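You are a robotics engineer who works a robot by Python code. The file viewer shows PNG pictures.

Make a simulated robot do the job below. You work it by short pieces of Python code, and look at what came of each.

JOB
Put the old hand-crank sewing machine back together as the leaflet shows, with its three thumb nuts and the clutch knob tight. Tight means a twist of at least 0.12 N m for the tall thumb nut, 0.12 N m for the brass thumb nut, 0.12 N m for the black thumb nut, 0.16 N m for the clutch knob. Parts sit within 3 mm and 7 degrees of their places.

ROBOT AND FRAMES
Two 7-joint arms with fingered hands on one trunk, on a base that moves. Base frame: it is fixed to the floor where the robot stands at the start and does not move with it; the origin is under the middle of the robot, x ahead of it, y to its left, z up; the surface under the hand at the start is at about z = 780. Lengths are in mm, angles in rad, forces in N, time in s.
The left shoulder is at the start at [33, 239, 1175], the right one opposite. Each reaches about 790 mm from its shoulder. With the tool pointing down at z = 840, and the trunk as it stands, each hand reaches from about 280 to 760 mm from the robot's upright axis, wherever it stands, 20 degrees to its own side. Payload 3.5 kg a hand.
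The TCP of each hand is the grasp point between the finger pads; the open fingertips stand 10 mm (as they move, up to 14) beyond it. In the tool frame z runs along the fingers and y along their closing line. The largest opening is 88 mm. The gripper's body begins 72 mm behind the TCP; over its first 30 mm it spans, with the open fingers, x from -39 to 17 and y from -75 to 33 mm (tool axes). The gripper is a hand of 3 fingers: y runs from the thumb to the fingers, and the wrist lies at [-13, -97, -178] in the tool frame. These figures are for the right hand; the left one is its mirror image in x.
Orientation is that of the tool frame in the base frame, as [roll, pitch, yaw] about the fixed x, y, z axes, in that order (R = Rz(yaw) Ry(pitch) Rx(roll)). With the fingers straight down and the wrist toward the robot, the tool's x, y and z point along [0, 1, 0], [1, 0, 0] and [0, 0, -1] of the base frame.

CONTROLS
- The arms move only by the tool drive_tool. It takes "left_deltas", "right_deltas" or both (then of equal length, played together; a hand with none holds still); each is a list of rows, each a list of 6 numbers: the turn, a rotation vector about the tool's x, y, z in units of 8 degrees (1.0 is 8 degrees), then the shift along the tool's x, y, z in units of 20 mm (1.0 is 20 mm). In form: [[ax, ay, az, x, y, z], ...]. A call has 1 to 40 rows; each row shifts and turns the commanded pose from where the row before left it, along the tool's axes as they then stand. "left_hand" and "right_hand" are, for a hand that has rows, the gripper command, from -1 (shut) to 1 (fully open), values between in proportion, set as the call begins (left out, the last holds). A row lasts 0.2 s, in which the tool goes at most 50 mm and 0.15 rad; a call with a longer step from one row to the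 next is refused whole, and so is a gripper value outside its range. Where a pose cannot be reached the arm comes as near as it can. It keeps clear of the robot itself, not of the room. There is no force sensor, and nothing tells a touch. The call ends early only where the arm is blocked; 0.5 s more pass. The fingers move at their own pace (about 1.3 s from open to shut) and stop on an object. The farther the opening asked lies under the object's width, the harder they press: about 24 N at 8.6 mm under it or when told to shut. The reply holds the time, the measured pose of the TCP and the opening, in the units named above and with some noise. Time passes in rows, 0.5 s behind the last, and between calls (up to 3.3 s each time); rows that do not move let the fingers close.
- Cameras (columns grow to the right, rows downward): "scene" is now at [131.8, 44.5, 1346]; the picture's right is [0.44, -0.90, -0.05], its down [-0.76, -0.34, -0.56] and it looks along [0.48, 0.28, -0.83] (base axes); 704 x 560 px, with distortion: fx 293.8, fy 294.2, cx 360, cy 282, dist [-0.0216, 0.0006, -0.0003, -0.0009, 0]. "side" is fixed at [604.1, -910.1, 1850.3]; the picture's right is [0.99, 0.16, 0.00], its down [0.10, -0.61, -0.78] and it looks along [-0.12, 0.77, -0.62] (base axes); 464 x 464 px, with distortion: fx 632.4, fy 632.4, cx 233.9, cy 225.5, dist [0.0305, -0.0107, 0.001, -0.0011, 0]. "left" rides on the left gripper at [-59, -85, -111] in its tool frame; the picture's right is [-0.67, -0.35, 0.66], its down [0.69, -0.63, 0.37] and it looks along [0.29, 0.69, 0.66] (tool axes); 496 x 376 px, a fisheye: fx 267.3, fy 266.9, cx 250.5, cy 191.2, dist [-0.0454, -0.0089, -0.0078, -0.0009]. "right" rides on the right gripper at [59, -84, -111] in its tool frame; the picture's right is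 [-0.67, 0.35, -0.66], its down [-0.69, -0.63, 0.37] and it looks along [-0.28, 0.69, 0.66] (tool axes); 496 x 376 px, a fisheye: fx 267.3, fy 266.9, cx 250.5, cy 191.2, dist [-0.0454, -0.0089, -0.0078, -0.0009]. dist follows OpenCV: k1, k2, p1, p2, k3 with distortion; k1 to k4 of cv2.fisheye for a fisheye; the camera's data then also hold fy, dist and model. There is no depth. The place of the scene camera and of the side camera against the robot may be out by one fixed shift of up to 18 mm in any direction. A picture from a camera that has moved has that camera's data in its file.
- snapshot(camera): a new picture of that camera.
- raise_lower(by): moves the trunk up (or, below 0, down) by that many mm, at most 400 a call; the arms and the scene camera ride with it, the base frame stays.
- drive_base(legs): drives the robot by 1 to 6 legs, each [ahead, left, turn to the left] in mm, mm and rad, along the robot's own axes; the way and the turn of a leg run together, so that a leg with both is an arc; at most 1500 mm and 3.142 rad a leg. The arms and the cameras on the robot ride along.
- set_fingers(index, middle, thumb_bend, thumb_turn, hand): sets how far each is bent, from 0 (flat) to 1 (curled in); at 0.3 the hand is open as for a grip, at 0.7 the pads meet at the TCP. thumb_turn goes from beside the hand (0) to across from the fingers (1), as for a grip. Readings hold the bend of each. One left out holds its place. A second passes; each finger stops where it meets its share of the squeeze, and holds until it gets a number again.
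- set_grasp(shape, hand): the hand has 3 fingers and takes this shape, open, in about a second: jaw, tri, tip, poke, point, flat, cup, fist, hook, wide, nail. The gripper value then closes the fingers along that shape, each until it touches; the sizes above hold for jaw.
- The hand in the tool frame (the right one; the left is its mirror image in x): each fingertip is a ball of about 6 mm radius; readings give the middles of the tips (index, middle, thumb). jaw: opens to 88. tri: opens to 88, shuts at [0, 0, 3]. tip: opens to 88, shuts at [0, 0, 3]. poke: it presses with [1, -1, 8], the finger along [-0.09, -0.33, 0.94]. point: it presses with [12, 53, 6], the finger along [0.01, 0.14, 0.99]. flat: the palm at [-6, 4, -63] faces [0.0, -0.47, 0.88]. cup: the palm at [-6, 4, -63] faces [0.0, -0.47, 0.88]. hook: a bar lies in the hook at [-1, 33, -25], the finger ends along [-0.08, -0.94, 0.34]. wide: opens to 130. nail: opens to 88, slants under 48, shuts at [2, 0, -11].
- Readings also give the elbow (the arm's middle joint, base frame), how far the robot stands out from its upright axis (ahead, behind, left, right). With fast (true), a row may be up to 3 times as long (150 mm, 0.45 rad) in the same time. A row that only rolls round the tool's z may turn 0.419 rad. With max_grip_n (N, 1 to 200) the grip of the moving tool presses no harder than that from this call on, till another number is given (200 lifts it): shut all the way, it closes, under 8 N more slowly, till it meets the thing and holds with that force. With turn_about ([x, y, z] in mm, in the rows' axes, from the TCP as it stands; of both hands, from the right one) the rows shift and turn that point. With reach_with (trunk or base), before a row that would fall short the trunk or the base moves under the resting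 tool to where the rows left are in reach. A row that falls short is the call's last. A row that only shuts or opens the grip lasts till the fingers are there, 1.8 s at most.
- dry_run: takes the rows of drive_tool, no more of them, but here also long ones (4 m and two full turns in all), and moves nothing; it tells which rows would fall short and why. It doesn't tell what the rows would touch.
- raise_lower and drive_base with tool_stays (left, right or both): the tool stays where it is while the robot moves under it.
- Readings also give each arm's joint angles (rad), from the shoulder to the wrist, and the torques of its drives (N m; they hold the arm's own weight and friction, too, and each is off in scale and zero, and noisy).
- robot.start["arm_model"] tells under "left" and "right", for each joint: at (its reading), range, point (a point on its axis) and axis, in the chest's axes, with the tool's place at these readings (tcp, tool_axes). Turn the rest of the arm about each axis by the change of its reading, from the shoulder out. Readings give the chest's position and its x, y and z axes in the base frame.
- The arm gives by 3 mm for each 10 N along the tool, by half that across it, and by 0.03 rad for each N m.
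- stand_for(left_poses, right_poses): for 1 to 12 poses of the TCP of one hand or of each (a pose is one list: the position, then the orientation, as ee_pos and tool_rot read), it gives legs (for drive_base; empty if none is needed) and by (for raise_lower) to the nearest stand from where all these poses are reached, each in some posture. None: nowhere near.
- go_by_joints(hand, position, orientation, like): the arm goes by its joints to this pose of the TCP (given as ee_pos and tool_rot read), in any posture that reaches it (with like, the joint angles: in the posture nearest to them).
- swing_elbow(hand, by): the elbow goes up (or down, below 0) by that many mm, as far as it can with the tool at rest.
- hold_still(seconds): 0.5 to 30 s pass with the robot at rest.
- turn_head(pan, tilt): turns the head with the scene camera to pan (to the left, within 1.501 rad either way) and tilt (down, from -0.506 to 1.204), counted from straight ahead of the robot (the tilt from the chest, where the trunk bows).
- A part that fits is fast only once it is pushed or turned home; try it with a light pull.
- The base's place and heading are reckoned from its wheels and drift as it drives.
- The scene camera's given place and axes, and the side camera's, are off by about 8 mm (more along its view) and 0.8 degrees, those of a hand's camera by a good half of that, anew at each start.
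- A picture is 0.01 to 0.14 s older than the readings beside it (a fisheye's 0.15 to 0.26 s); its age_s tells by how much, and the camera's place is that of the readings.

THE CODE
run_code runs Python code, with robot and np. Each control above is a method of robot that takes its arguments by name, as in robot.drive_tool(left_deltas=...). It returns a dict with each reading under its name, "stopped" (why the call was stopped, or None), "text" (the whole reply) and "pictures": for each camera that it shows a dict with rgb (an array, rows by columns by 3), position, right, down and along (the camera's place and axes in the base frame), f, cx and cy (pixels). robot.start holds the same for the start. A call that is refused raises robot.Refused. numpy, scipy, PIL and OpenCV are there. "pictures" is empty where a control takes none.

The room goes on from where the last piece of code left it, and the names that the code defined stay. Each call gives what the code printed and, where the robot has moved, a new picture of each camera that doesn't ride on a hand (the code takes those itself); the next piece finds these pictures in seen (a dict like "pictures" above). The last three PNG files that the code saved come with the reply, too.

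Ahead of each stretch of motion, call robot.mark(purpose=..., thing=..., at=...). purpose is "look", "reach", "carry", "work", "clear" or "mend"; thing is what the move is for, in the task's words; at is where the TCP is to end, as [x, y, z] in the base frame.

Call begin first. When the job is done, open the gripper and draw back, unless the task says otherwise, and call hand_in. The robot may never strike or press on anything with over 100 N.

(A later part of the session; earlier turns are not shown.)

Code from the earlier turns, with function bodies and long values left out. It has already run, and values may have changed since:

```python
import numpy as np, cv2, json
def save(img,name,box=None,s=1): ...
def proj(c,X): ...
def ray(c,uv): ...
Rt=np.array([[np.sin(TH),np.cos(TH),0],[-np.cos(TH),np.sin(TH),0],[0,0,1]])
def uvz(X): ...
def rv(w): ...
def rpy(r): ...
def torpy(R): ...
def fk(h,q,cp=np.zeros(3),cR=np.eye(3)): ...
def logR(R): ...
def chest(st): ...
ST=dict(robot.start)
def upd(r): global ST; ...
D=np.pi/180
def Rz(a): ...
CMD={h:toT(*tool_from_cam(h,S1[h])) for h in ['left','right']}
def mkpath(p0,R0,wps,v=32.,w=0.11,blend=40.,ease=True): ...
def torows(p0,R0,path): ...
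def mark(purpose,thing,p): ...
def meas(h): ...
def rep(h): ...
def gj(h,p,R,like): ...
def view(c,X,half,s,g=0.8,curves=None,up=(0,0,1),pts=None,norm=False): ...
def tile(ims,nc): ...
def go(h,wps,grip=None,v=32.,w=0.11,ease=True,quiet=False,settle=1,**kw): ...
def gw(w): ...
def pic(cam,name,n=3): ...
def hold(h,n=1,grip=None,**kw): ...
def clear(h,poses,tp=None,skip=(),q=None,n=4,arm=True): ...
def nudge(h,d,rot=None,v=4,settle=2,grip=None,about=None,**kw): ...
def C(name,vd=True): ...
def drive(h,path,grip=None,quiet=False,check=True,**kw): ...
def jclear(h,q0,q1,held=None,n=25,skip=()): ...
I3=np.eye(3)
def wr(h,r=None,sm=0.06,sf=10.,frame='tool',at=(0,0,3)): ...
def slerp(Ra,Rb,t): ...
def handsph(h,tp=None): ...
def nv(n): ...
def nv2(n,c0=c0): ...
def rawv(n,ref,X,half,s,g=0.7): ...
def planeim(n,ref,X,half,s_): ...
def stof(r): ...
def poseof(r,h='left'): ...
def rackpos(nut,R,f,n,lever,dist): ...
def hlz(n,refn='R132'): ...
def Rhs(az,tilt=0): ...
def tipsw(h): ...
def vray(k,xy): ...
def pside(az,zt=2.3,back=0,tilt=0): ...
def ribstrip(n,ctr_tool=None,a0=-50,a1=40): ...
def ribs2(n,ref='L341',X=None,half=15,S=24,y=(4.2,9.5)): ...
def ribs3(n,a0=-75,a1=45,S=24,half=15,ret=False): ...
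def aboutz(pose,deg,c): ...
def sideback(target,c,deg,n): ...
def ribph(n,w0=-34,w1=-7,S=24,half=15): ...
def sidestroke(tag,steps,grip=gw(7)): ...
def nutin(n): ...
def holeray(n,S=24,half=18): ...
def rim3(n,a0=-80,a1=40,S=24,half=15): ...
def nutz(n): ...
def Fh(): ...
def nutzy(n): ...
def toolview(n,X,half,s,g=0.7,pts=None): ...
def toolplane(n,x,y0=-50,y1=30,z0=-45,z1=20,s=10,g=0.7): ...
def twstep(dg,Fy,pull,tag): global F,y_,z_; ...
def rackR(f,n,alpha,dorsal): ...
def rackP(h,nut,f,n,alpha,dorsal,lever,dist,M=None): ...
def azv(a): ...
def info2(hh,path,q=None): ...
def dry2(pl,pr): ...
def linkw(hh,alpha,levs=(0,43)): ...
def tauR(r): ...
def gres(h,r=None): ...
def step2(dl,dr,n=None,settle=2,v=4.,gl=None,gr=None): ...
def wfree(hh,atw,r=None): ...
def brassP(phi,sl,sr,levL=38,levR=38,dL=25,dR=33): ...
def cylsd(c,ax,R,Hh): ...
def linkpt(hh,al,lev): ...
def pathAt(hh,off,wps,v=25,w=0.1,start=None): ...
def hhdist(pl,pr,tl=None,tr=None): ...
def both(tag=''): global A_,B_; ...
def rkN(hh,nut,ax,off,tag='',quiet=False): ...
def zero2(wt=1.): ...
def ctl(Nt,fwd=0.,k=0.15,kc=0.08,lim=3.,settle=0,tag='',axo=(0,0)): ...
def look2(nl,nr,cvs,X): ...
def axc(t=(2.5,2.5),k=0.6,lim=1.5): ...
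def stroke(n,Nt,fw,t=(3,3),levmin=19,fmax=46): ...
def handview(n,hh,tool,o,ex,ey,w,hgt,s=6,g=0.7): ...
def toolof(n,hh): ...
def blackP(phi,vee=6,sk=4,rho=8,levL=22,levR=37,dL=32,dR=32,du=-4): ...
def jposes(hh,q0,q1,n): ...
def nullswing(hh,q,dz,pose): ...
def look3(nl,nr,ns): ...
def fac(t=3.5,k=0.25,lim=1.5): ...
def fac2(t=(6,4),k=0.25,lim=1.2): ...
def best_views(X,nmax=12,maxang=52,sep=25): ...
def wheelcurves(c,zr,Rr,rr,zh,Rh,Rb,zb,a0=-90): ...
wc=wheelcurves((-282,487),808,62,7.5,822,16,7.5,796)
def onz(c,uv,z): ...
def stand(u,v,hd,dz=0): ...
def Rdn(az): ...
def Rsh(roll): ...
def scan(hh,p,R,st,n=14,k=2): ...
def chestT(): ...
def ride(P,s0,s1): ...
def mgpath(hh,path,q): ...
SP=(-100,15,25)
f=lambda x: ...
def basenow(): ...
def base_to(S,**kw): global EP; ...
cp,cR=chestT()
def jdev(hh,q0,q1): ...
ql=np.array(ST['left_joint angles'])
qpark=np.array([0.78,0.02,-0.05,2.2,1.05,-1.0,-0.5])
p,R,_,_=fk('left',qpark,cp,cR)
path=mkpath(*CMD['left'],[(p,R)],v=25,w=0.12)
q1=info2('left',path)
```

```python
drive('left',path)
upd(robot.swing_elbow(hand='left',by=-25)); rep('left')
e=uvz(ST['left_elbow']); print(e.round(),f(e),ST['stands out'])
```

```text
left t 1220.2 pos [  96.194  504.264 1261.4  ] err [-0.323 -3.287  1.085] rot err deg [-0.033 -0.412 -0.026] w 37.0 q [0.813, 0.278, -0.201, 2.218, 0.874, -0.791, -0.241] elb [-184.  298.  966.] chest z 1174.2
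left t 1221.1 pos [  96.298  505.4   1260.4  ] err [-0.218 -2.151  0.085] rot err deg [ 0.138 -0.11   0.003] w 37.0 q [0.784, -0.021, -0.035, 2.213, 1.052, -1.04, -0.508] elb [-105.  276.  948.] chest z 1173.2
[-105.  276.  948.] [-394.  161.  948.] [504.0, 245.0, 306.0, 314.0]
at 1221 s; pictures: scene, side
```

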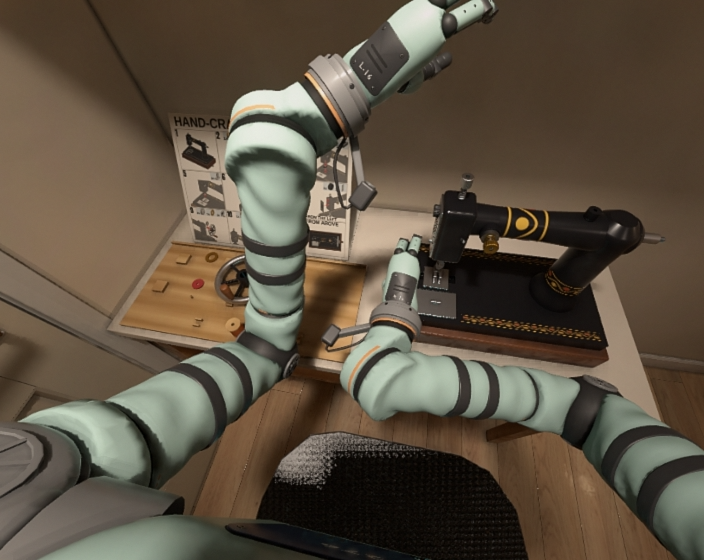

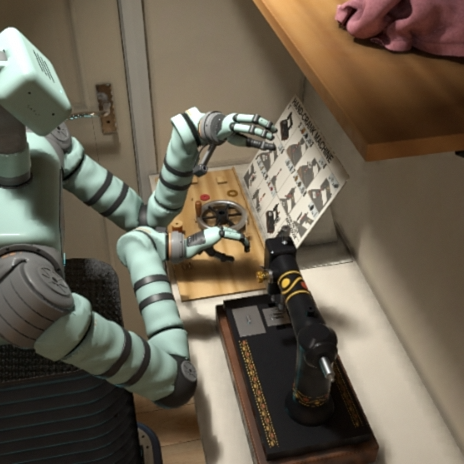

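```python
upd(robot.raise_lower(by=100)); print(ST['chest position'],ST['chest axes'])
base_to(SP)
print(ST['stands out'],chestT()[0]); rep('left'); rep('right')
pic('scene','S60',1); pic('right','R174',1); pic('left','L378',1)
wc=wheelcurves((-283,485.5),804.5,62,8,817,16.3,8,787.5)
save(tile([view(n,(-282,487,812),(100,75),3.3,0.7,wc) for n in ['S60','R174']],2),'a.png')
```

```text
[35.8, -91.3, 1274.1] [[0.9364, 0.3495, -0.0326], [-0.3497, 0.9368, -0.0008], [0.0303, 0.0121, 0.9995]]
leg 35.1 196.7 0.439
STOPPED: stopped in leg 1: the robot was blocked (the scanner: something stands in an arm's way); the commanded pose is now the measured one
base [-87.5  14.6  24.1] stopped in leg 1: the robot was blocked (the scanner: something stands in an arm's way); the commanded pose is now the measured one
[505.0, 265.0, 403.0, 301.0] [ -81.926   -3.516 1274.   ]
left t 1228.8 pos [-288.846  456.238 1360.6  ] err [0. 0. 0.] rot err deg [0. 0. 0.] w 37.0 q [0.808, 0.464, -0.344, 2.115, 0.724, -0.553, -0.073] elb [-499.  120. 1105.] chest z 1274.0
right t 1228.8 pos [-291.726  396.03  1084.8  ] err [0. 0. 0.] rot err deg [0. 0. 0.] w 33.7 q [0.403, -0.003, -0.976, 1.96, 1.55, 1.717, -2.567] elb [  42.  230. 1002.] chest z 1274.0
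at 1229 s; pictures: scene, side, a.png
```

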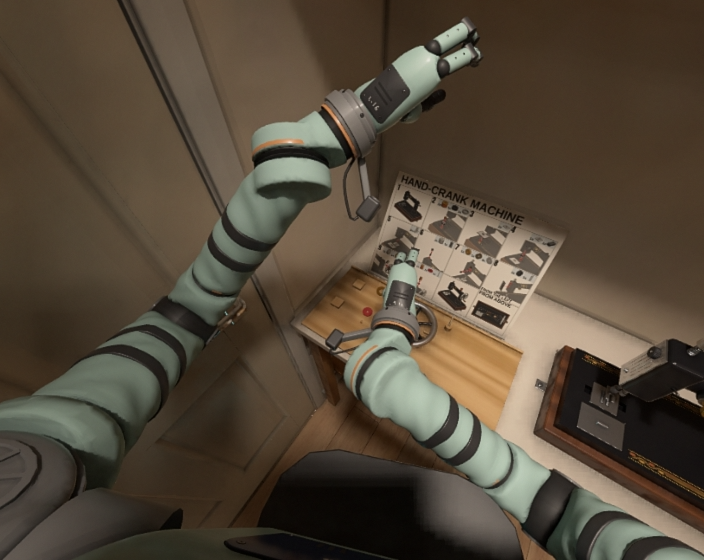

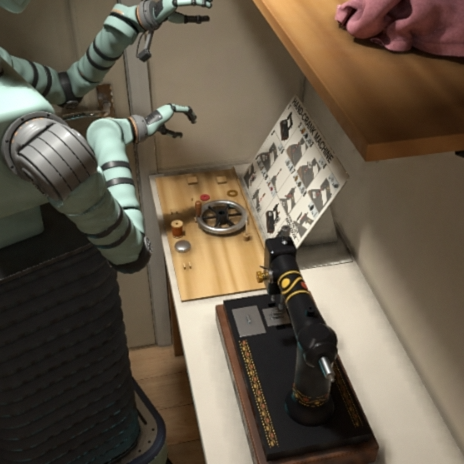

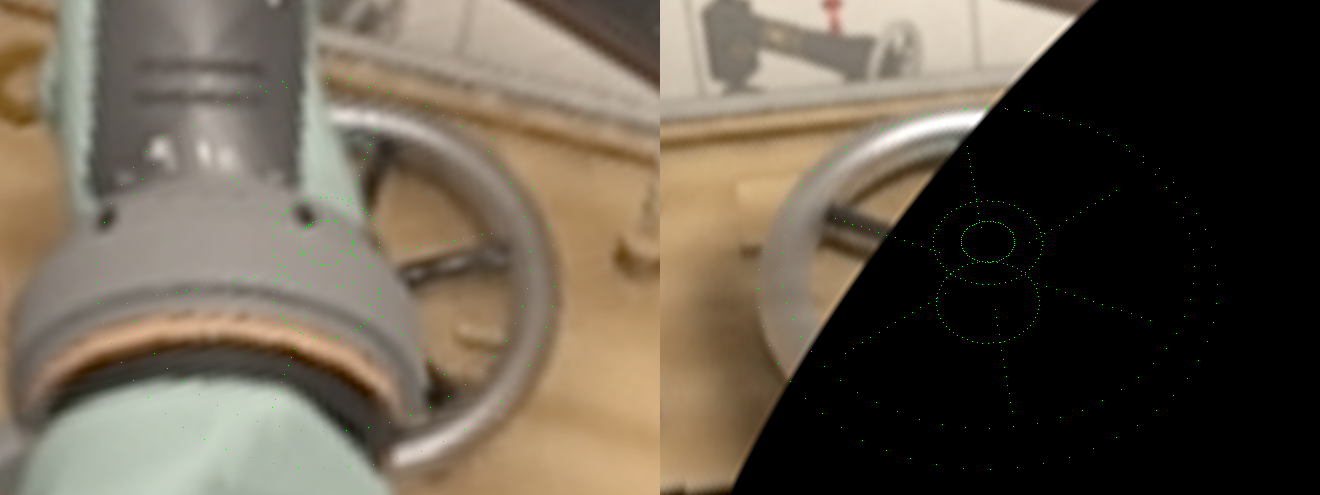

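```python
print(gres('left').round(2), wr('left',frame='table'))
upd(robot.swing_elbow(hand='left',by=-55)); rep('left'); print(ST['stands out'])
for hh in CMD: CMD[hh]=meas(hh)
WC=np.array([-283,485.5,797.5])
def wheelpath(q=None,f1=0.8,f2=0.45,z1=930,z2=880):
    P1=CMD['right']; az0=np.arctan2(P1[1][1,1],P1[1][0,1])/D
    Rm=slerp(Rz(-(az0-60)*D*f1)@P1[1],Rdn(60),f2)
    return mkpath(*P1,[((WC[0],WC[1],z1),Rm),((WC[0],WC[1],z2),Rdn(60)),(WC,None)],v=22)
q0=np.array(ST['right_joint angles'])
for dz in(0,40,80,120):
    q1=nullswing('right',q0,dz,CMD['right']); path=wheelpath(); print(dz,q1.round(2)); info2('right',path,q1)
print(robot.dry_run(right_deltas=torows(*CMD['right'],path))['text'][:500])
```

```text
[ 0.3   0.39 -0.27  0.01 -0.02 -0.04 -0.  ] (array([-0.4, -0.5, -0. ]), array([-0.009, -0.005, -0.024]), 0.064)
left t 1229.9 pos [-288.589  456.355 1360.9  ] err [0.257 0.117 0.3  ] rot err deg [ 0.     0.    -0.057] w 37.0 q [0.733, 0.133, -0.129, 2.11, 1.03, -0.829, -0.492] elb [-415.  138. 1063.] chest z 1275.3
[505.0, 265.0, 309.0, 301.0]
0 [ 0.4  -0.   -0.98  1.96  1.55  1.72 -2.57]
right 19 ok True [ 0.95 -0.36 -0.2   0.29  2.06  1.5  -1.75] mg 0.04 (row 18, q2) maxdq 0.17 elb [-101.  271. 1113.] wr [-320.  395.  975.]
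40 [ 0.67  0.14 -1.15  1.95  1.54  2.1  -2.57]
right 19 ok True [ 0.97 -0.33 -0.43  0.29  2.28  1.52 -1.73] mg 0.07 (row 18, q2) maxdq 0.17 elb [ -99.  274. 1113.] wr [-320.  395.  975.]
80 [ 0.86  0.21 -1.29  1.96  1.54  2.37 -2.58]
right 19 ok True [ 0.98 -0.31 -0.55  0.3   2.4   1.53 -1.71] mg 0.09 (row 18, q2) maxdq 0.17 elb [ -98.  276. 1114.] wr [-320.  395.  975.]
120 [ 1.03  0.25 -1.41  1.96  1.52  2.6  -2.6 ]
right 19 ok True [ 0.98 -0.3  -0.63  0.3   2.47  1.54 -1.7 ] mg 0.10 (row 18, q2) maxdq 0.17 elb [ -98.  277. 1114.] wr [-320.  395.  975.]
every row is in reach
right fingertips at the last pose, as now bent (base frame): [[381.0, 437.0, 793.0], [378.0, 422.0, 794.0], [334.0, 439.0, 794.0]]
at 1230 s; pictures: scene, side
```

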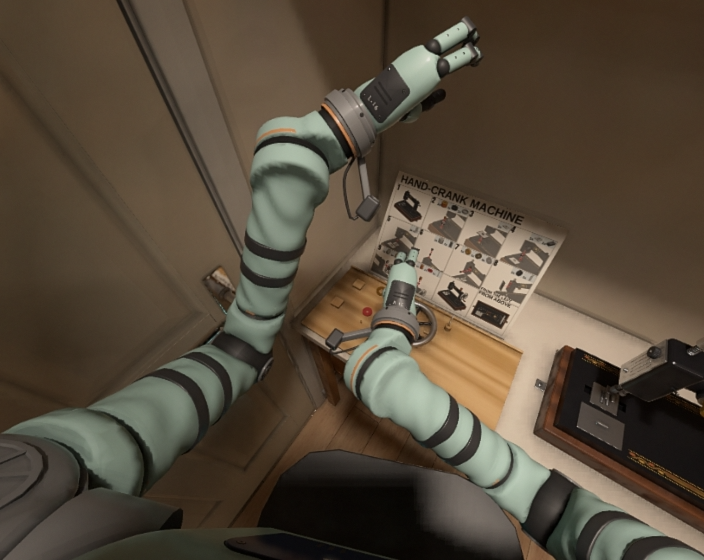

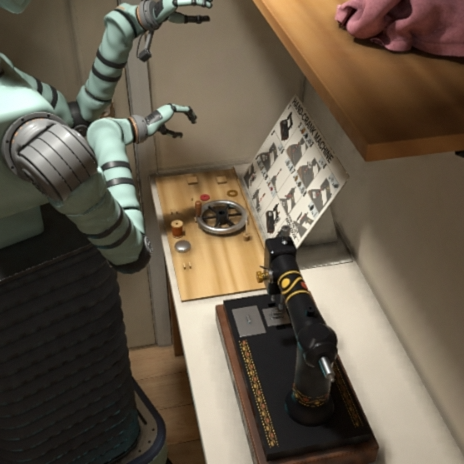

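```python
def stand2(S):
    cp,cR=chest(ST); P=ride((Rt.T@cp,Rt.T@cR),basenow(),S); return P
Sn=basenow(); C0=dict(CMD); eL=uvz(ST['left_elbow'])
for S in((-87,35,24),(-100,35,24),(-90,30,30),(-100,35,30),(-90,45,30),(-85,30,36),(-110,45,24)):
    CH=None; st=stand2(S); CH=st; CMD['right']=ride(C0['right'],Sn,S); path=wheelpath(); m,j,q2,e=mgpath('right',path,q0)
    print(S,'mg %.2f q%d'%(m,j),q2.round(2),e.round(),'left elbow',ride((eL,I3),Sn,S)[0].round())
CH=None; CMD.update(C0)
c=C('S60'); pic('side','D7',1); cs=C('D7')
for uv in((125,300),(128,340),(135,400),(120,270)):
    d=ray(cs,uv)[0]; print(uv,[(cs['position']+d*(u-cs['position'][0])/d[0]).round() for u in(-150,0,100)])
for uv in((290,465),(320,452),(400,457),(470,480),(510,520)): print(uv,onz(c,uv,780),onz(c,uv,600))
```

```text
(-87, 35, 24) mg 0.03 q2 [ 0.8  -0.37 -0.26  0.52  1.98  1.63 -1.86] [ -85.  271. 1084.] left elbow [-414.  159. 1063.]
(-100, 35, 24) mg 0.06 q2 [ 0.71 -0.34 -0.3   0.67  1.95  1.69 -1.94] [ -81.  263. 1064.] left elbow [-427.  159. 1063.]
(-90, 30, 30) mg 0.12 q2 [ 0.64 -0.28 -0.27  0.79  1.91  1.77 -1.99] [ -74.  266. 1049.] left elbow [-429.  120. 1063.]
(-100, 35, 30) mg 0.13 q2 [ 0.58 -0.27 -0.29  0.89  1.89  1.8  -2.04] [ -73.  263. 1038.] left elbow [-439.  125. 1063.]
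(-90, 45, 30) mg 0.10 q2 [ 0.6  -0.29 -0.29  0.85  1.88  1.8  -2.01] [ -71.  270. 1043.] left elbow [-429.  135. 1063.]
(-85, 30, 36) mg 0.17 q2 [ 0.56 -0.22 -0.24  0.95  1.87  1.85 -2.06] [ -68.  269. 1031.] left elbow [-431.   84. 1063.]
(-110, 45, 24) mg 0.07 q2 [ 0.61 -0.33 -0.34  0.81  1.91  1.75 -2.01] [ -77.  260. 1047.] left elbow [-437.  169. 1063.]
(125, 300) [array([-150.,  205.,  673.]), array([  0., 209., 820.]), array([100., 212., 919.])]
(128, 340) [array([-150.,  198.,  520.]), array([  0., 203., 687.]), array([100., 206., 798.])]
(135, 400) [array([-150.,  192.,  253.]), array([  0., 198., 453.]), array([100., 202., 587.])]
(120, 270) [array([-150.,  204.,  778.]), array([  0., 208., 913.]), array([ 100.,  211., 1002.])]
(290, 465) [-321.   63.  780.] [-364.   55.  600.]
(320, 452) [-286.  116.  780.] [-319.  122.  600.]
(400, 457) [-145.  202.  780.] [-142.  231.  600.]
(470, 480) [-11. 246. 780.] [ 27. 286. 600.]
(510, 520) [ 75. 228. 780.] [135. 264. 600.]
at 1230 s; pictures: none, as the robot has not moved
```

```python
base_to((-92,28,34))
print(ST['stands out'],uvz(ST['left_elbow']).round())
path=wheelpath(); info2('right',path)
TPW=np.array([[5,36,3],[-9,36,3],[0,-36,3.]])
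clear('right',path,tp=TPW,skip=('wheel','tray'),n=5)
```

```text
leg 13.9 -2.6 0.172
base [-91.5  25.7  34. ] None
[506.0, 261.0, 309.0, 301.0] [-433.   93. 1065.]
right 20 ok True [ 0.57 -0.22 -0.25  0.93  1.89  1.83 -2.05] mg 0.17 (row 13, q2) maxdq 0.10 elb [ -71.  265. 1034.] wr [-320.  395.  975.]
clear: [('table', (5.5, 'index', 19)), ('crank', (10.8, 'thumb', 19)), ('spin', (43.4, 'middle', 18)), ('leaflet', (51.7, 'index', 19)), ('spool', (80.3, 'thumb', 19))] | IK fail [] q end [ 0.568 -0.223 -0.251  0.928  1.891  1.827 -2.051] mg 0.17
at 1231 s; pictures: scene, side
```

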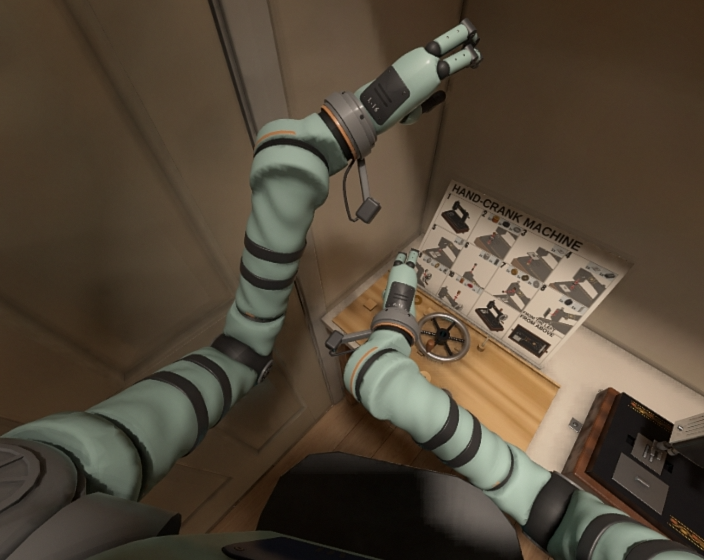

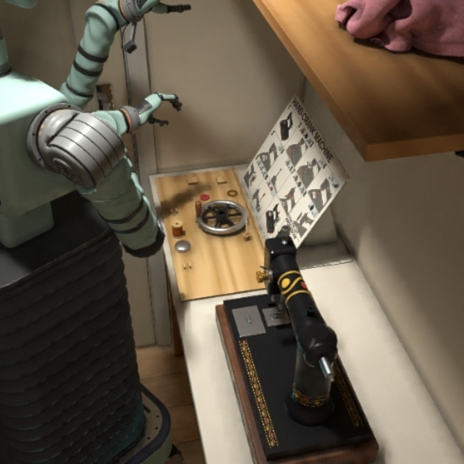

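```python
h='right'
P1=CMD['right']; az0=np.arctan2(P1[1][1,1],P1[1][0,1])/D
Rm=slerp(Rz(-(az0-60)*D*0.8)@P1[1],Rdn(60),0.45)
path=mkpath(*P1,[((WC[0],WC[1],930),Rm),((WC[0],WC[1],880),Rdn(60))],v=22)
drive('right',path+[path[-1]]*2,grip=gw(58))
pic('right','R175',1); pic('scene','S61',1)
print(ST['right_fingertips'])
def tipcurves(hh,rs=(6,6,7)):
    T=tipsw(hh); return T
im=view('R175',(-283,485.5,830),(110,85),5,0.7,wc,pts=tipsw('right'))
save(im,'a.png')
```

```text
right t 1235.1 pos [-280.594  485.715  876.8  ] err [ 2.406  0.215 -3.2  ] rot err deg [-0.121  0.202  0.218] w 59.1 q [0.614, -0.026, -0.525, 1.278, 1.899, 2.361, -2.361] elb [ -44.  305. 1031.] chest z 1275.5
[[5.6, 35.0, 4.0], [-10.0, 34.9, 3.1], [0.1, -36.4, 3.0]]
at 1235 s; pictures: scene, side, a.png
```

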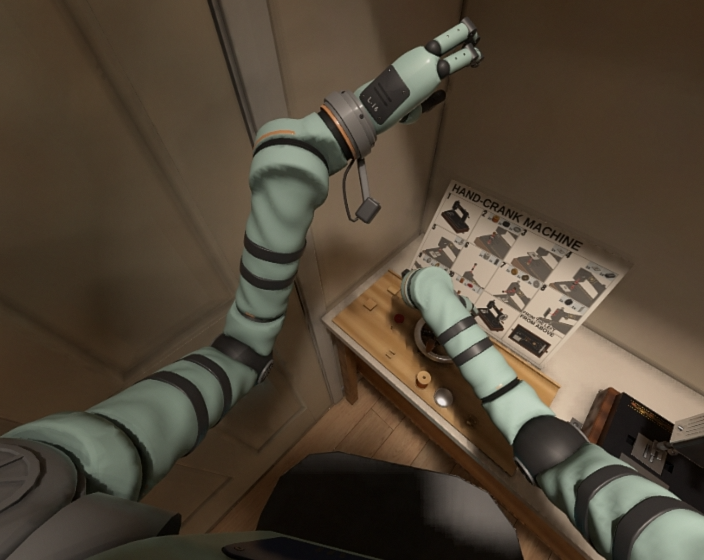

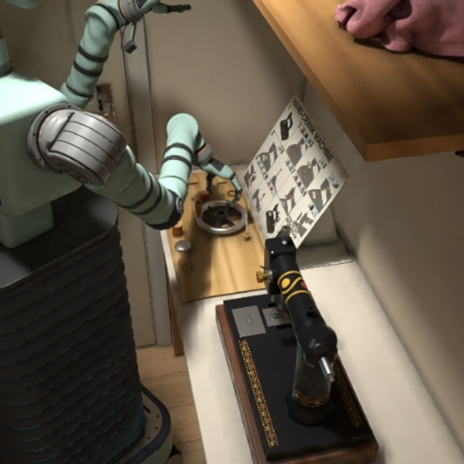

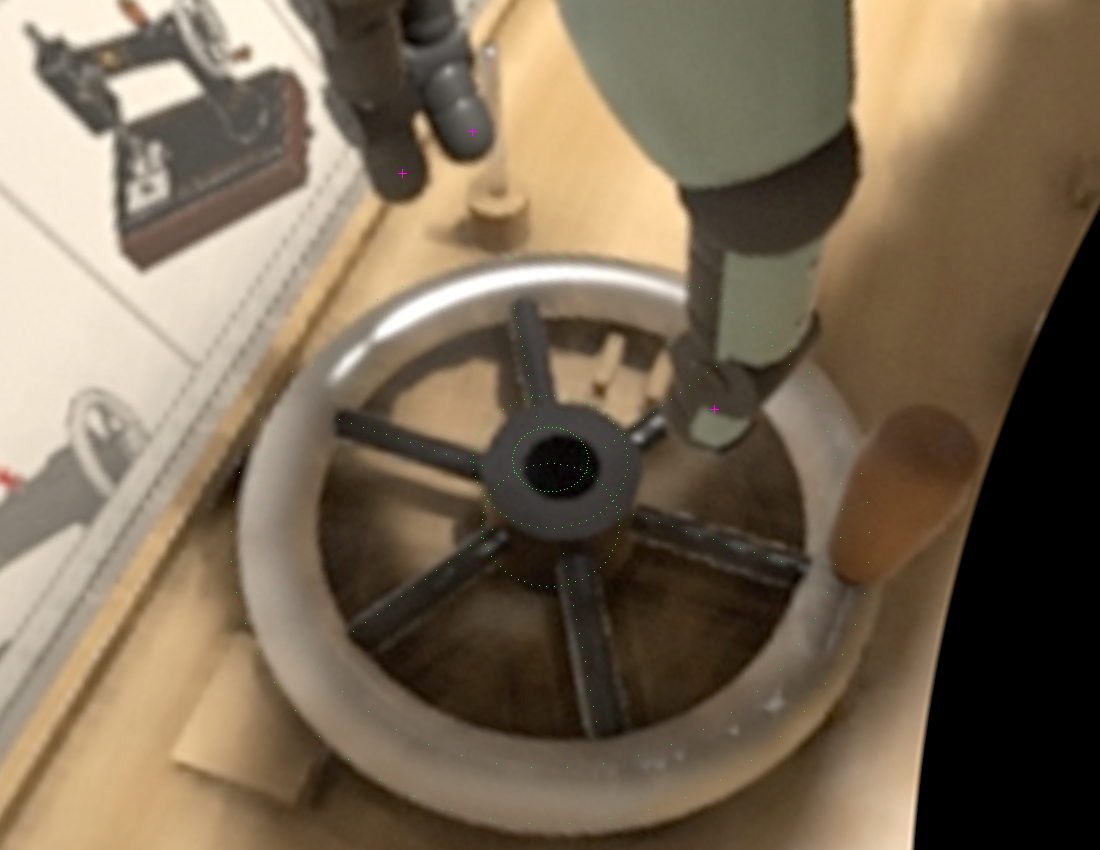

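```python
from scipy.ndimage import map_coordinates
def gimg(c,g=0.5,bl=0.5): return cv2.GaussianBlur(((c['rgb'].astype(np.float32)/255)**g)*255,(0,0),bl)
def efit(cs,model,x0,free,prior=None,srch=(4,3,2,1.5,1.2),minw=3.,verbose=True,sig=0.35):
    """cs: cameras; model(x,c,k)->(P,T[,w]) edge points and tangents"""
    x=np.array(x0,float); free=list(free); ims=[gimg(c) for c in cs]; pr=np.full(len(x),20.) if prior is None else np.array(prior,float); x0=x.copy()
    for sr in srch:
        Js=[];es=[];ws=[];dbg=[]
        for k,(c,im) in enumerate(zip(cs,ims)):
            m=model(x,c,k); P,T=m[:2]; w0=m[2] if len(m)>2 else np.ones(len(P))
            p=proj(c,P); t=proj(c,P+T*0.2)-p; t/=np.linalg.norm(t,axis=1)[:,None]+1e-9; n=np.c_[-t[:,1],t[:,0]]
            s=np.arange(-sr-0.5,sr+0.51,0.125); Q=p[:,None]+n[:,None]*s[None,:,None]
            V=np.stack([sum(map_coordinates(im[...,ch],[Q[...,1]+a*t[:,None,1],Q[...,0]+a*t[:,None,0]],order=3,mode='nearest',prefilter=False) for a in(-0.7,0,0.7))/3 for ch in range(3)],-1)
            G=np.linalg.norm(V[:,8:]-V[:,:-8],axis=2); ss=s[4:-4]; j=(G*np.exp(-0.5*(ss/(1.3*sr))**2)).argmax(1); g=G[np.arange(len(j)),j]
            H_,W_=im.shape[:2]; ok=(j>0)&(j<len(ss)-1)&(g>minw)&(p[:,0]>2)&(p[:,0]<W_-3)&(p[:,1]>2)&(p[:,1]<H_-3)&(V.max(2).min(1)>12)
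            J=np.zeros((len(P),len(free)))
            for a,i in enumerate(free):
                x2=x.copy(); x2[i]+=0.05; J[:,a]=((proj(c,model(x2,c,k)[0])-p)*n).sum(1)/0.05
            Js.append(J); es.append(ss[j]); ws.append(ok*w0*np.minimum(1,g/15)); dbg.append((p+n*ss[j][:,None],ok*w0>0))
        J=np.vstack(Js); e=np.concatenate(es); w=np.concatenate(ws); dx=np.zeros(len(free))
        for it in range(6):
            r=e-J@dx; ww=w/(1+(r/max(0.35,sr/4))**2)/sig**2/3; H=J.T@(J*ww[:,None])+np.diag(1/pr[free]**2)
            dx=np.linalg.solve(H,J.T@(ww*e)-(x-x0)[free]/pr[free]**2)
        x[free]+=dx
    global EDBG; EDBG=dbg; r=e-J@dx
    if verbose: print('fit',x.round(2),'sd',np.sqrt(np.diag(np.linalg.inv(H))).round(2),'n',int((w>0).sum()),'/',len(w),'med %.2f'%np.median(abs(r[w>0])))
    return x
def circPT(c0,ax,R,n=48,ref=None):
    ax=np.array(ax,float); e1=np.cross(ax,[0.3,0.5,0.81] if ref is None else ref); e1/=np.linalg.norm(e1); e2=np.cross(ax,e1); a=np.arange(n)*2*np.pi/n
    er=np.outer(np.cos(a),e1)+np.outer(np.sin(a),e2); return np.array(c0)+R*er,np.cross(ax,er),er
def torusPT(c0,ax,R,r,cam,n=72):
    P,T,er=circPT(c0,ax,R,n); d=P-cam; a=(er*d).sum(1); b=d@ax; m=np.hypot(a,b); ph=np.arctan2(b,a); dl=np.arccos(np.clip(-r/m,-1,1)); out=[]
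    for s in(1,-1): f=ph+s*dl; out.append(P+r*(np.cos(f)[:,None]*er+np.outer(np.sin(f),ax)))
    return np.vstack(out),np.vstack([T,T])
def cylPT(a,b,r,cam,n=8):
    a=np.array(a,float); b=np.array(b,float); t=(b-a)/np.linalg.norm(b-a); P=a+np.outer(np.linspace(0,1,n),b-a); d=cam-P; d-=np.outer(d@t,t); m=np.linalg.norm(d,axis=1)[:,None]; d/=m; s=np.cross(t,d)
    k=r/m; o=[P+r*(k*d+sg*np.sqrt(np.maximum(1-k*k,0))*s) for sg in(1,-1)]; return np.vstack(o),np.tile(t,(2*n,1))
def sphPT(c0,r,cam,n=24):
    d=cam-np.array(c0); m=np.linalg.norm(d); d/=m; P,T,er=circPT(np.array(c0)+d*r*r/m,d,r*np.sqrt(1-(r/m)**2),n); return P,T,er
def cat(L): return tuple(np.concatenate([l[i] for l in L]) for i in range(2))
def occw(c,P,st=None,hh=None,grow=2.):
    """0 for points hidden by a hand"""
    st=c['st'] if st is None else st; w=np.ones(len(P))
    for hh in(('left','right') if hh is None else (hh,)):
        p_,R_=poseof(st,hh); S,L=handsph(hh,st[hh+'_fingertips']); k=[i for i,l in enumerate(L) if l in('thumb','index','middle') or c['cam']!=hh]; S=S[k]; Cc=S[:,:3]@R_.T+p_
        d=P-c['position']; ln=np.linalg.norm(d,axis=1); d/=ln[:,None]; t=(Cc-c['position'])@d.T; ds=np.sqrt(np.maximum(((Cc-c['position'])**2).sum(1)[:,None]-t*t,0))
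        w*=~((ds<S[:,3:4]+grow)&(t<ln[None]+3)&(t>0)).any(0)
    return w
WP=dict(R=62.,r=8.,Rh=16.3,Rb=8.,zt=12.5,zb=-17.,rs=3.3)
def wheelPT(c0,Rw,cam,p=WP):
    ax=Rw[:,2]; s=1 if (cam-c0)@ax>0 else -1; zf=p['zt'] if s>0 else p['zb']
    L=[torusPT(c0,ax,p['R'],p['r'],cam),circPT(c0+ax*zf,ax,p['Rh'],30),circPT(c0+ax*zf,ax,p['Rb'],24)]
    for k in range(6): e=Rw@azv(60*k); L.append(cylPT(c0+e*24,c0+e*50,p['rs'],cam,6))
    return cat(L)
def wheelmodel(c0,R0_):
    def m(x,c,k):
        p=dict(WP); 
        if len(x)>6: p.update(R=x[6],r=x[7],Rh=x[8],Rb=x[9],zt=x[10],rs=x[11])
        P,T=wheelPT(c0+x[:3],R0_@rv(x[3:6]*D),c['position'],p); return P,T,occw(c,P)
    return m
def showfit(c,X,half,s,P,g=0.6,up=(0,0,1)): return view(c,X,half,s,g,[P],up=up)
c=C('R175'); W0=np.array([-283,485.5,804.5]); RW0=Rz(-90*D)
x=efit([c],wheelmodel(W0,RW0),[0,0,0,0,0,0,62,8,16.3,8,12.5,3.3],[0,1,5,6,7,8,9,10,11],srch=(6,4,3,2,1.5,1.2))
T=tipsw('right')
for i,r_ in((0,6),(1,6)):
    def mb(x,c,k):
        P,T_,er=sphPT(T[i]+x[0]*c['right']+x[1]*c['down'],x[2],c['position']); return P,T_,(er@CMD['right'][1][:,2]>-0.2)*1.
    efit([c],mb,[0,0,r_],[0,1,2])
save(showfit(c,W0,(90,75),6,wheelmodel(W0,RW0)(x,c,0)[0]),'a.png')
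```

```text
fit [-1.1  -2.93  0.    0.    0.   -1.09 61.75  8.18 16.83  7.74 12.31  3.55] sd [0.07 0.06 0.14 0.06 0.05 0.11 0.1  0.23 0.09] n 231 / 270 med 0.18
fit [-0.06 -0.64  5.31] sd [0.29 0.19 0.21] n 14 / 24 med 0.06
fit [-0.34 -1.33  5.63] sd [0.3  0.2  0.23] n 14 / 24 med 0.05
at 1235 s; pictures: a.png
```

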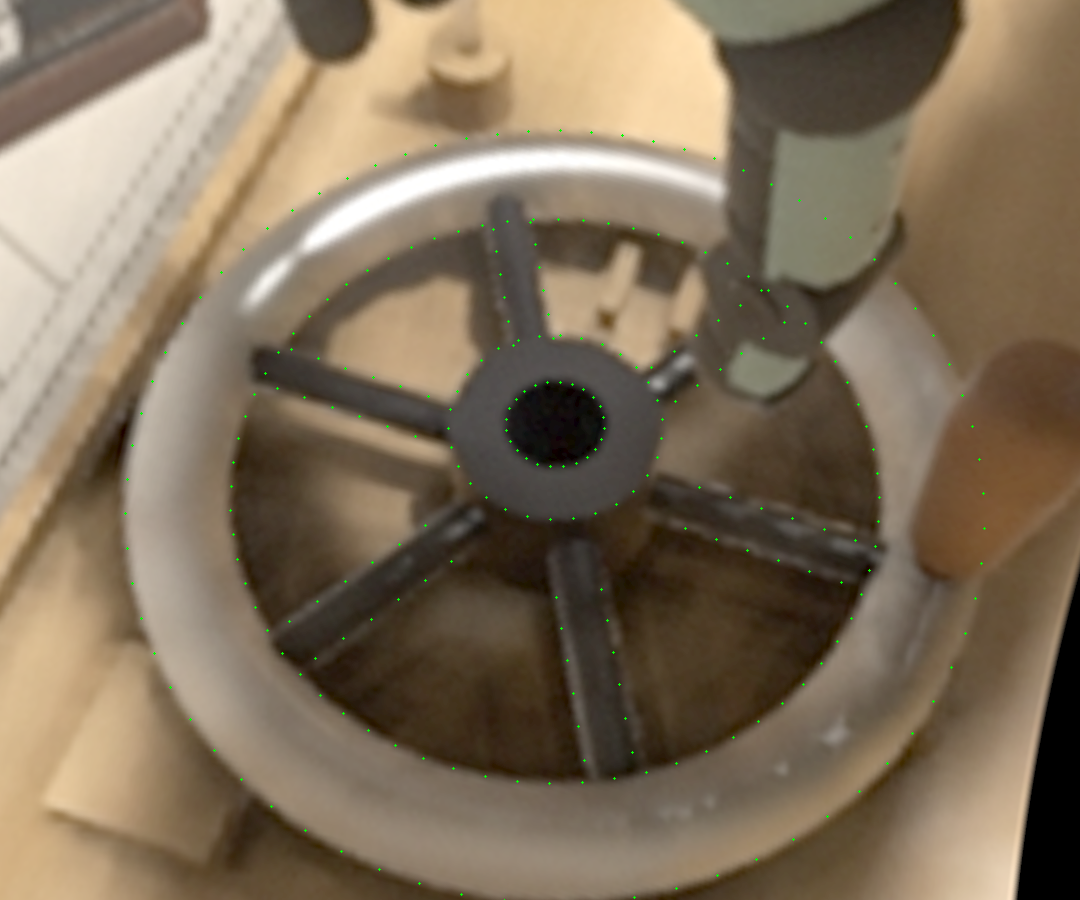

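```python
WP.update(R=61.75,r=8.15,Rh=16.8,Rb=7.75,zt=12.3,rs=3.5)
W0=W0+x[:3]; RW0=RW0@rv(x[3:6]*D)
def goto_meas(hh,p,R=None,v=12,w=0.05,settle=2,grip=None,k=1.,**kw):
    """bring the measured pose to p,R"""
    pm,Rm=meas(hh); pc,Rc=CMD[hh]; Rn=Rc if R is None else rv(logR(R@Rm.T))@Rc
    return go(hh,[(pc+k*(np.array(p,float)-pm),Rn)],v=v,w=w,settle=settle,grip=grip,**kw)
Rg=Rdn(59); pg=np.r_[W0[:2],0]+Rg[:,0]*1.2
goto_meas('right',pg+[0,0,832],Rg)
pic('right','R176',1)
x=efit([C('R175'),C('R176')],wheelmodel(W0,RW0),np.zeros(6),[0,1,2,5])
x1=efit([C('R176')],wheelmodel(W0,RW0),np.zeros(6),[0,1,2,5])
save(view('R176',W0+[0,0,15],(100,80),5.5,0.6,[wheelmodel(W0,RW0)(x1,C('R176'),0)[0]],pts=tipsw('right')),'a.png')
```

```text
right t 1236.8 pos [-285.343  482.154  834.2  ] err [ 2.188 -0.821 -1.   ] rot err deg [0.039 0.176 0.347] w 59.1 q [0.644, -0.026, -0.602, 1.093, 2.098, 2.168, -2.098] elb [ -52.  309. 1040.] chest z 1276.3
fit [ 0.25 -0.35 -0.    0.    0.    0.13] sd [0.07 0.05 0.11 0.11] n 441 / 540 med 0.31
fit [ 0.77 -0.81 -0.06  0.    0.   -0.22] sd [0.08 0.06 0.13 0.13] n 205 / 270 med 0.18
at 1237 s; pictures: scene, side, a.png
```

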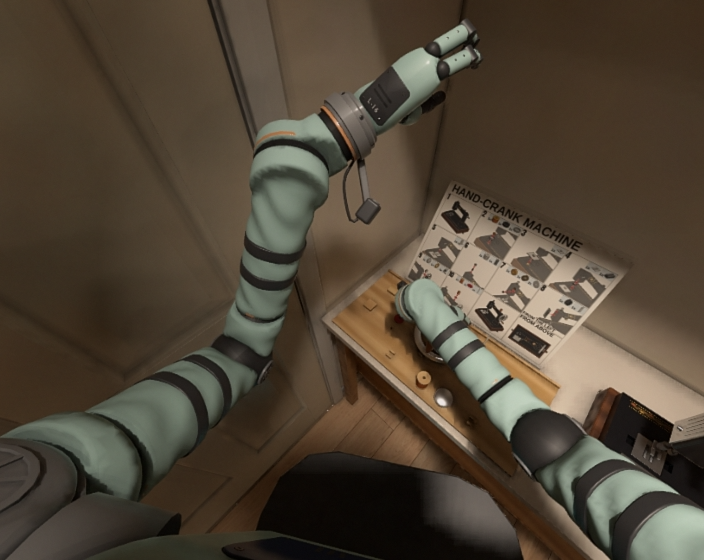

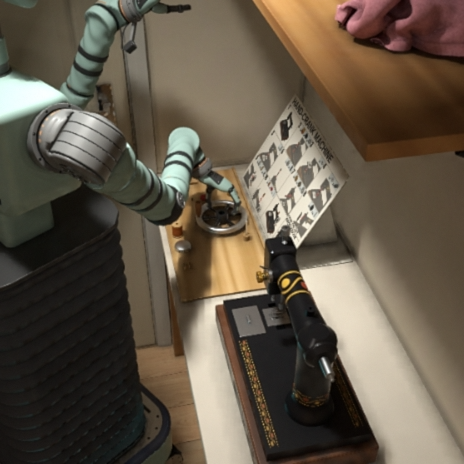

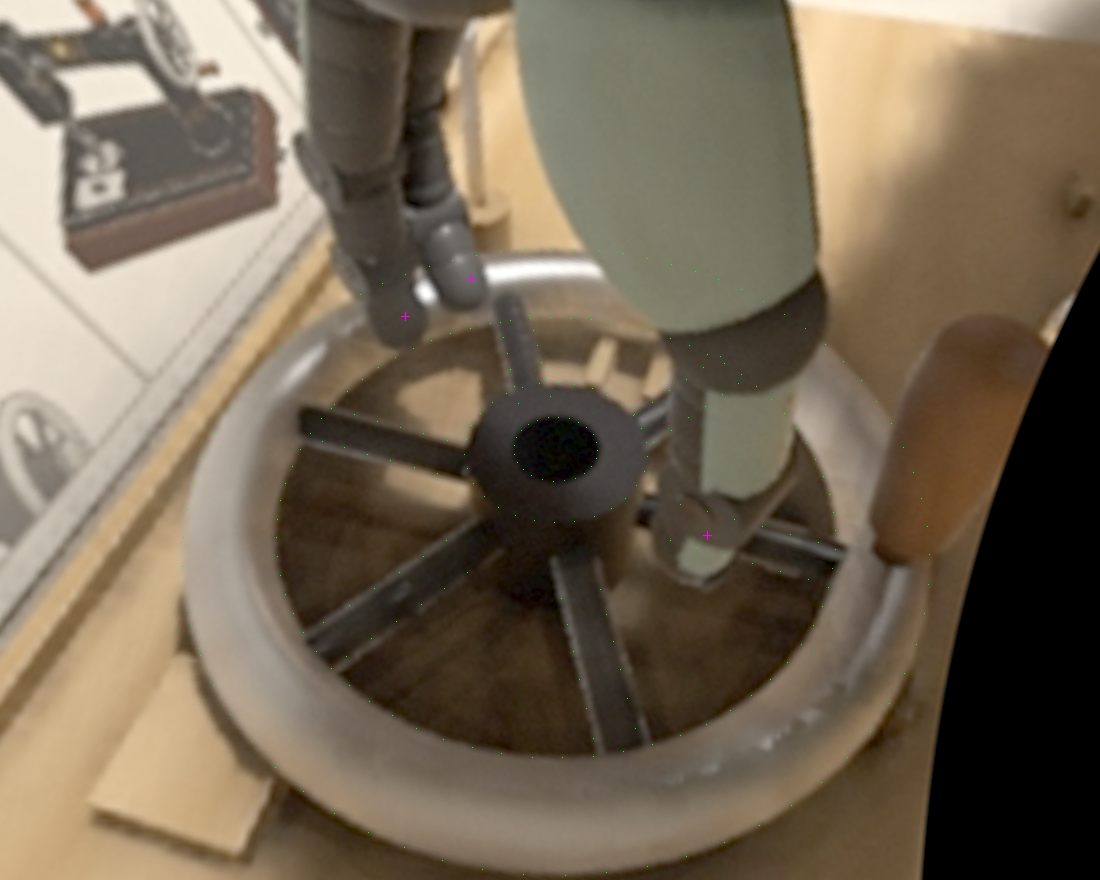

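```python
W0=W0+x1[:3]; pg=np.r_[W0[:2],0]+Rg[:,0]*0.3+Rg[:,1]*2
zero2(1.)
goto_meas('right',pg+[0,0,799],Rg,v=8)
print(wr('right',frame='table'))
pic('right','R177',1)
x1=efit([C('R177')],wheelmodel(W0,RW0),np.zeros(6),[0,1,2,5])
p_,R_=meas('right'); print('wheel in tool',((W0+x1[:3]-p_)@R_).round(1))
save(view('R177',W0+[0,0,15],(100,80),5.5,0.6,[wheelmodel(W0,RW0)(x1,C('R177'),0)[0]],pts=tipsw('right')),'a.png')
```

```text
right t 1238.7 pos [-284.702  485.01   798.2  ] err [ 0.043  0.56  -1.8  ] rot err deg [ 0.107  0.002 -0.039] w 59.0 q [0.681, -0.021, -0.682, 0.939, 2.272, 2.009, -1.908] elb [ -54.  313. 1041.] chest z 1275.9
(array([-0.4, -0.5,  0.6]), array([-0.   ,  0.002,  0.024]), 0.053)
fit [ 1.49  0.96  0.29  0.    0.   -0.1 ] sd [0.07 0.06 0.1  0.12] n 166 / 270 med 0.20
wheel in tool [-3.6 -0.4 -6.5]
at 1239 s; pictures: scene, side, a.png
```

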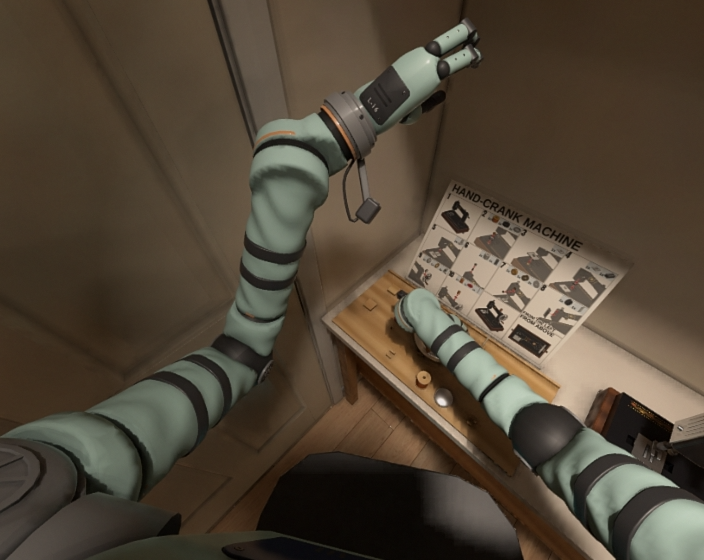

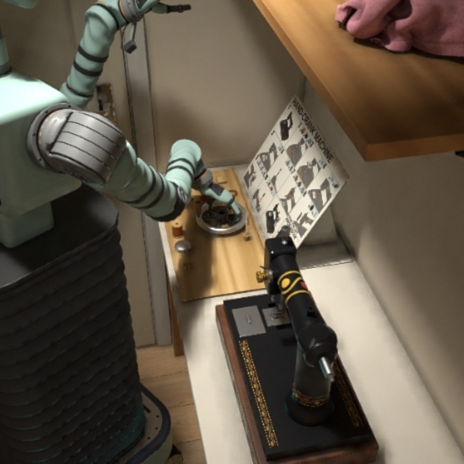

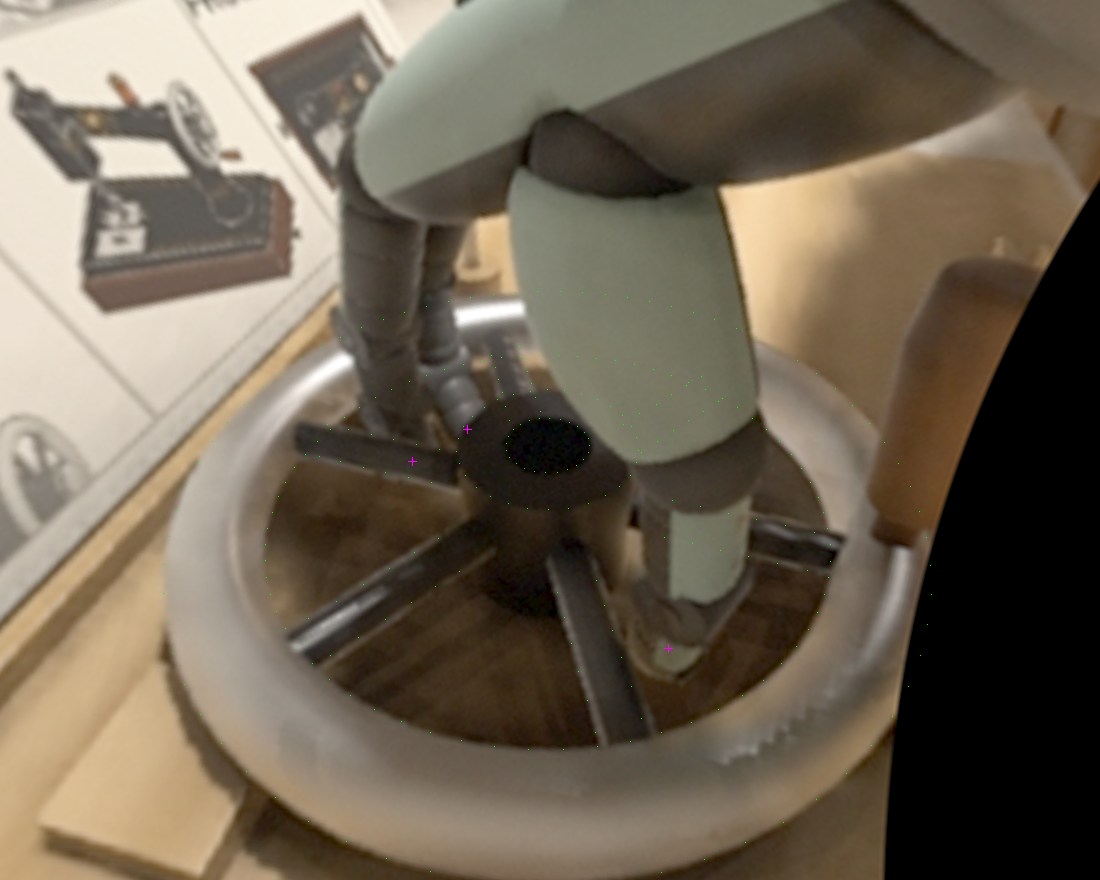

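```python
p,R=CMD['right']
go('right',[(p+R@np.array([-3.2,1.5,0]),None)],v=4,ease=False,settle=0,grip=gw(46),max_grip_n=200)
hold('right',3,grip=gw(29)); print(ST['right_fingertips'],ST['right_width'],ST['right_bend'],wr('right',frame='table'))
pic('right','R178',1)
def wheel_in_tool(n,po,Ro,free=(0,1,2,3,4,5),srch=(5,3,2,1.5,1.2),show=True):
    c=C(n); p_,R_=toolof(n,'right'); m=wheelmodel(p_+R_@po,R_@Ro); x=efit([c],m,np.zeros(6),free,srch=srch,verbose=False)
    po2=po+R_.T@x[:3]; Ro2=Ro@rv(x[3:6]*D); print(n,'wheel in tool',po2.round(1),'axis',Ro2[:,2].round(3),'crank dir %.1f'%(np.arctan2(Ro2[1,0],Ro2[0,0])/D),'n',int(EDBG[0][1].sum()))
    if show: save(view(n,p_+R_@(po2+[0,0,-12]),(100,80),5.5,0.6,[m(x,c,0)[0]],up=-R_[:,2]),'a.png')
    return po2,Ro2
p_,R_=meas('right'); PO,RO=wheel_in_tool('R178',(W0+x1[:3]-p_)@R_,R_.T@RW0)
```

```text
right t 1239.4 pos [-280.534  483.878  799.8  ] err [ 0.697 -0.189 -0.211] rot err deg [ 0.009  0.062 -0.039] w 50.5 q [0.668, -0.009, -0.688, 0.969, 2.264, 2.026, -1.918] elb [ -49.  316. 1042.] chest z 1275.9
right t 1240.7 pos [-280.991  483.515  799.1  ] err [ 0.241 -0.552 -0.911] rot err deg [ 0.009  0.062 -0.039] w 30.5 q [0.667, -0.009, -0.686, 0.967, 2.265, 2.023, -1.918] elb [ -49.  316. 1042.] chest z 1275.8
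[[5.2, 20.0, 3.6], [-8.3, 21.1, 3.3], [0.8, -20.8, 2.0]] 30.5 [0.59, 0.56, 0.56, 1.0] (array([-0.1, -2.5,  1. ]), array([-0.012,  0.016, -0.055]), 0.052)
R178 wheel in tool [ 0.5  0.1 -4.9] axis [-0.004  0.002 -1.   ] crank dir -119.0 n 168
at 1241 s; pictures: scene, side, a.png
```

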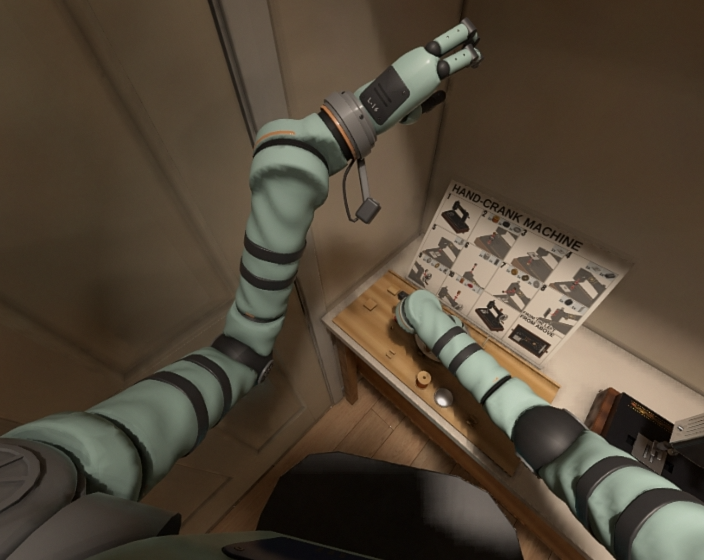

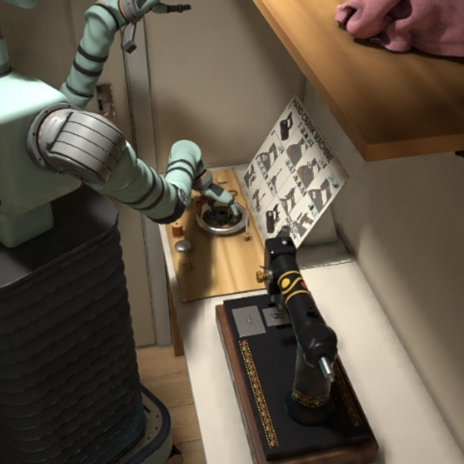

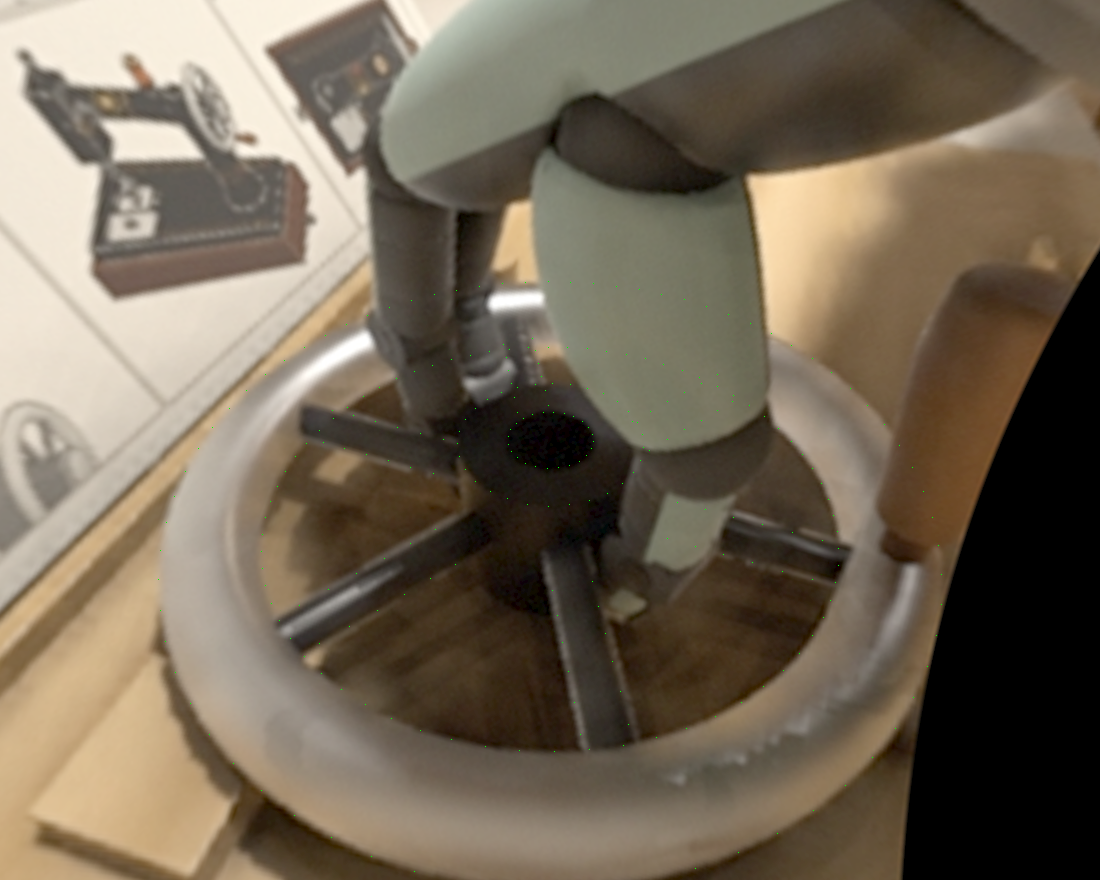

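```python
hold('right',3,grip=gw(20.5)); print(ST['right_fingertips'],ST['right_width'],ST['right_bend'],wr('right',frame='table'))
mark('carry','handwheel',(440,521,1023))
nudge('right',(0,0,26),v=5); print(ST['right_fingertips'],ST['right_width'],wr('right',frame='table'))
pic('right','R179',1); PO,RO=wheel_in_tool('R179',PO,RO)
```

```text
right t 1241.8 pos [-281.014  483.737  799.1  ] err [ 0.217 -0.33  -0.911] rot err deg [-0.098  0.127 -0.04 ] w 27.1 q [0.667, -0.009, -0.686, 0.969, 2.267, 2.023, -1.918] elb [ -49.  316. 1042.] chest z 1275.9
[[4.7, 18.2, 3.7], [-8.4, 19.4, 2.9], [0.7, -19.9, 2.1]] 27.1 [0.59, 0.58, 0.57, 1.0] (array([-1.6, -1.2, -0.9]), array([ 0.014, -0.   ,  0.02 ]), 0.052)
right t 1243.6 pos [-280.886  484.65   823.9  ] err [ 0.345  0.583 -2.111] rot err deg [0.137 0.051 0.075] w 26.5 q [0.674, 0.035, -0.712, 1.087, 2.225, 2.169, -2.016] elb [ -41.  328. 1046.] chest z 1274.4
[[4.5, 18.5, 3.5], [-8.4, 19.4, 2.9], [-0.1, -20.5, 3.7]] 26.5 (array([ 0.5, -0.1, -5.8]), array([ 0.   ,  0.012, -0.031]), 0.052)
R179 wheel in tool [-0.7  1.3 -4.4] axis [ 0.011 -0.087 -0.996] crank dir -118.3 n 175
at 1244 s; pictures: scene, side, a.png
```

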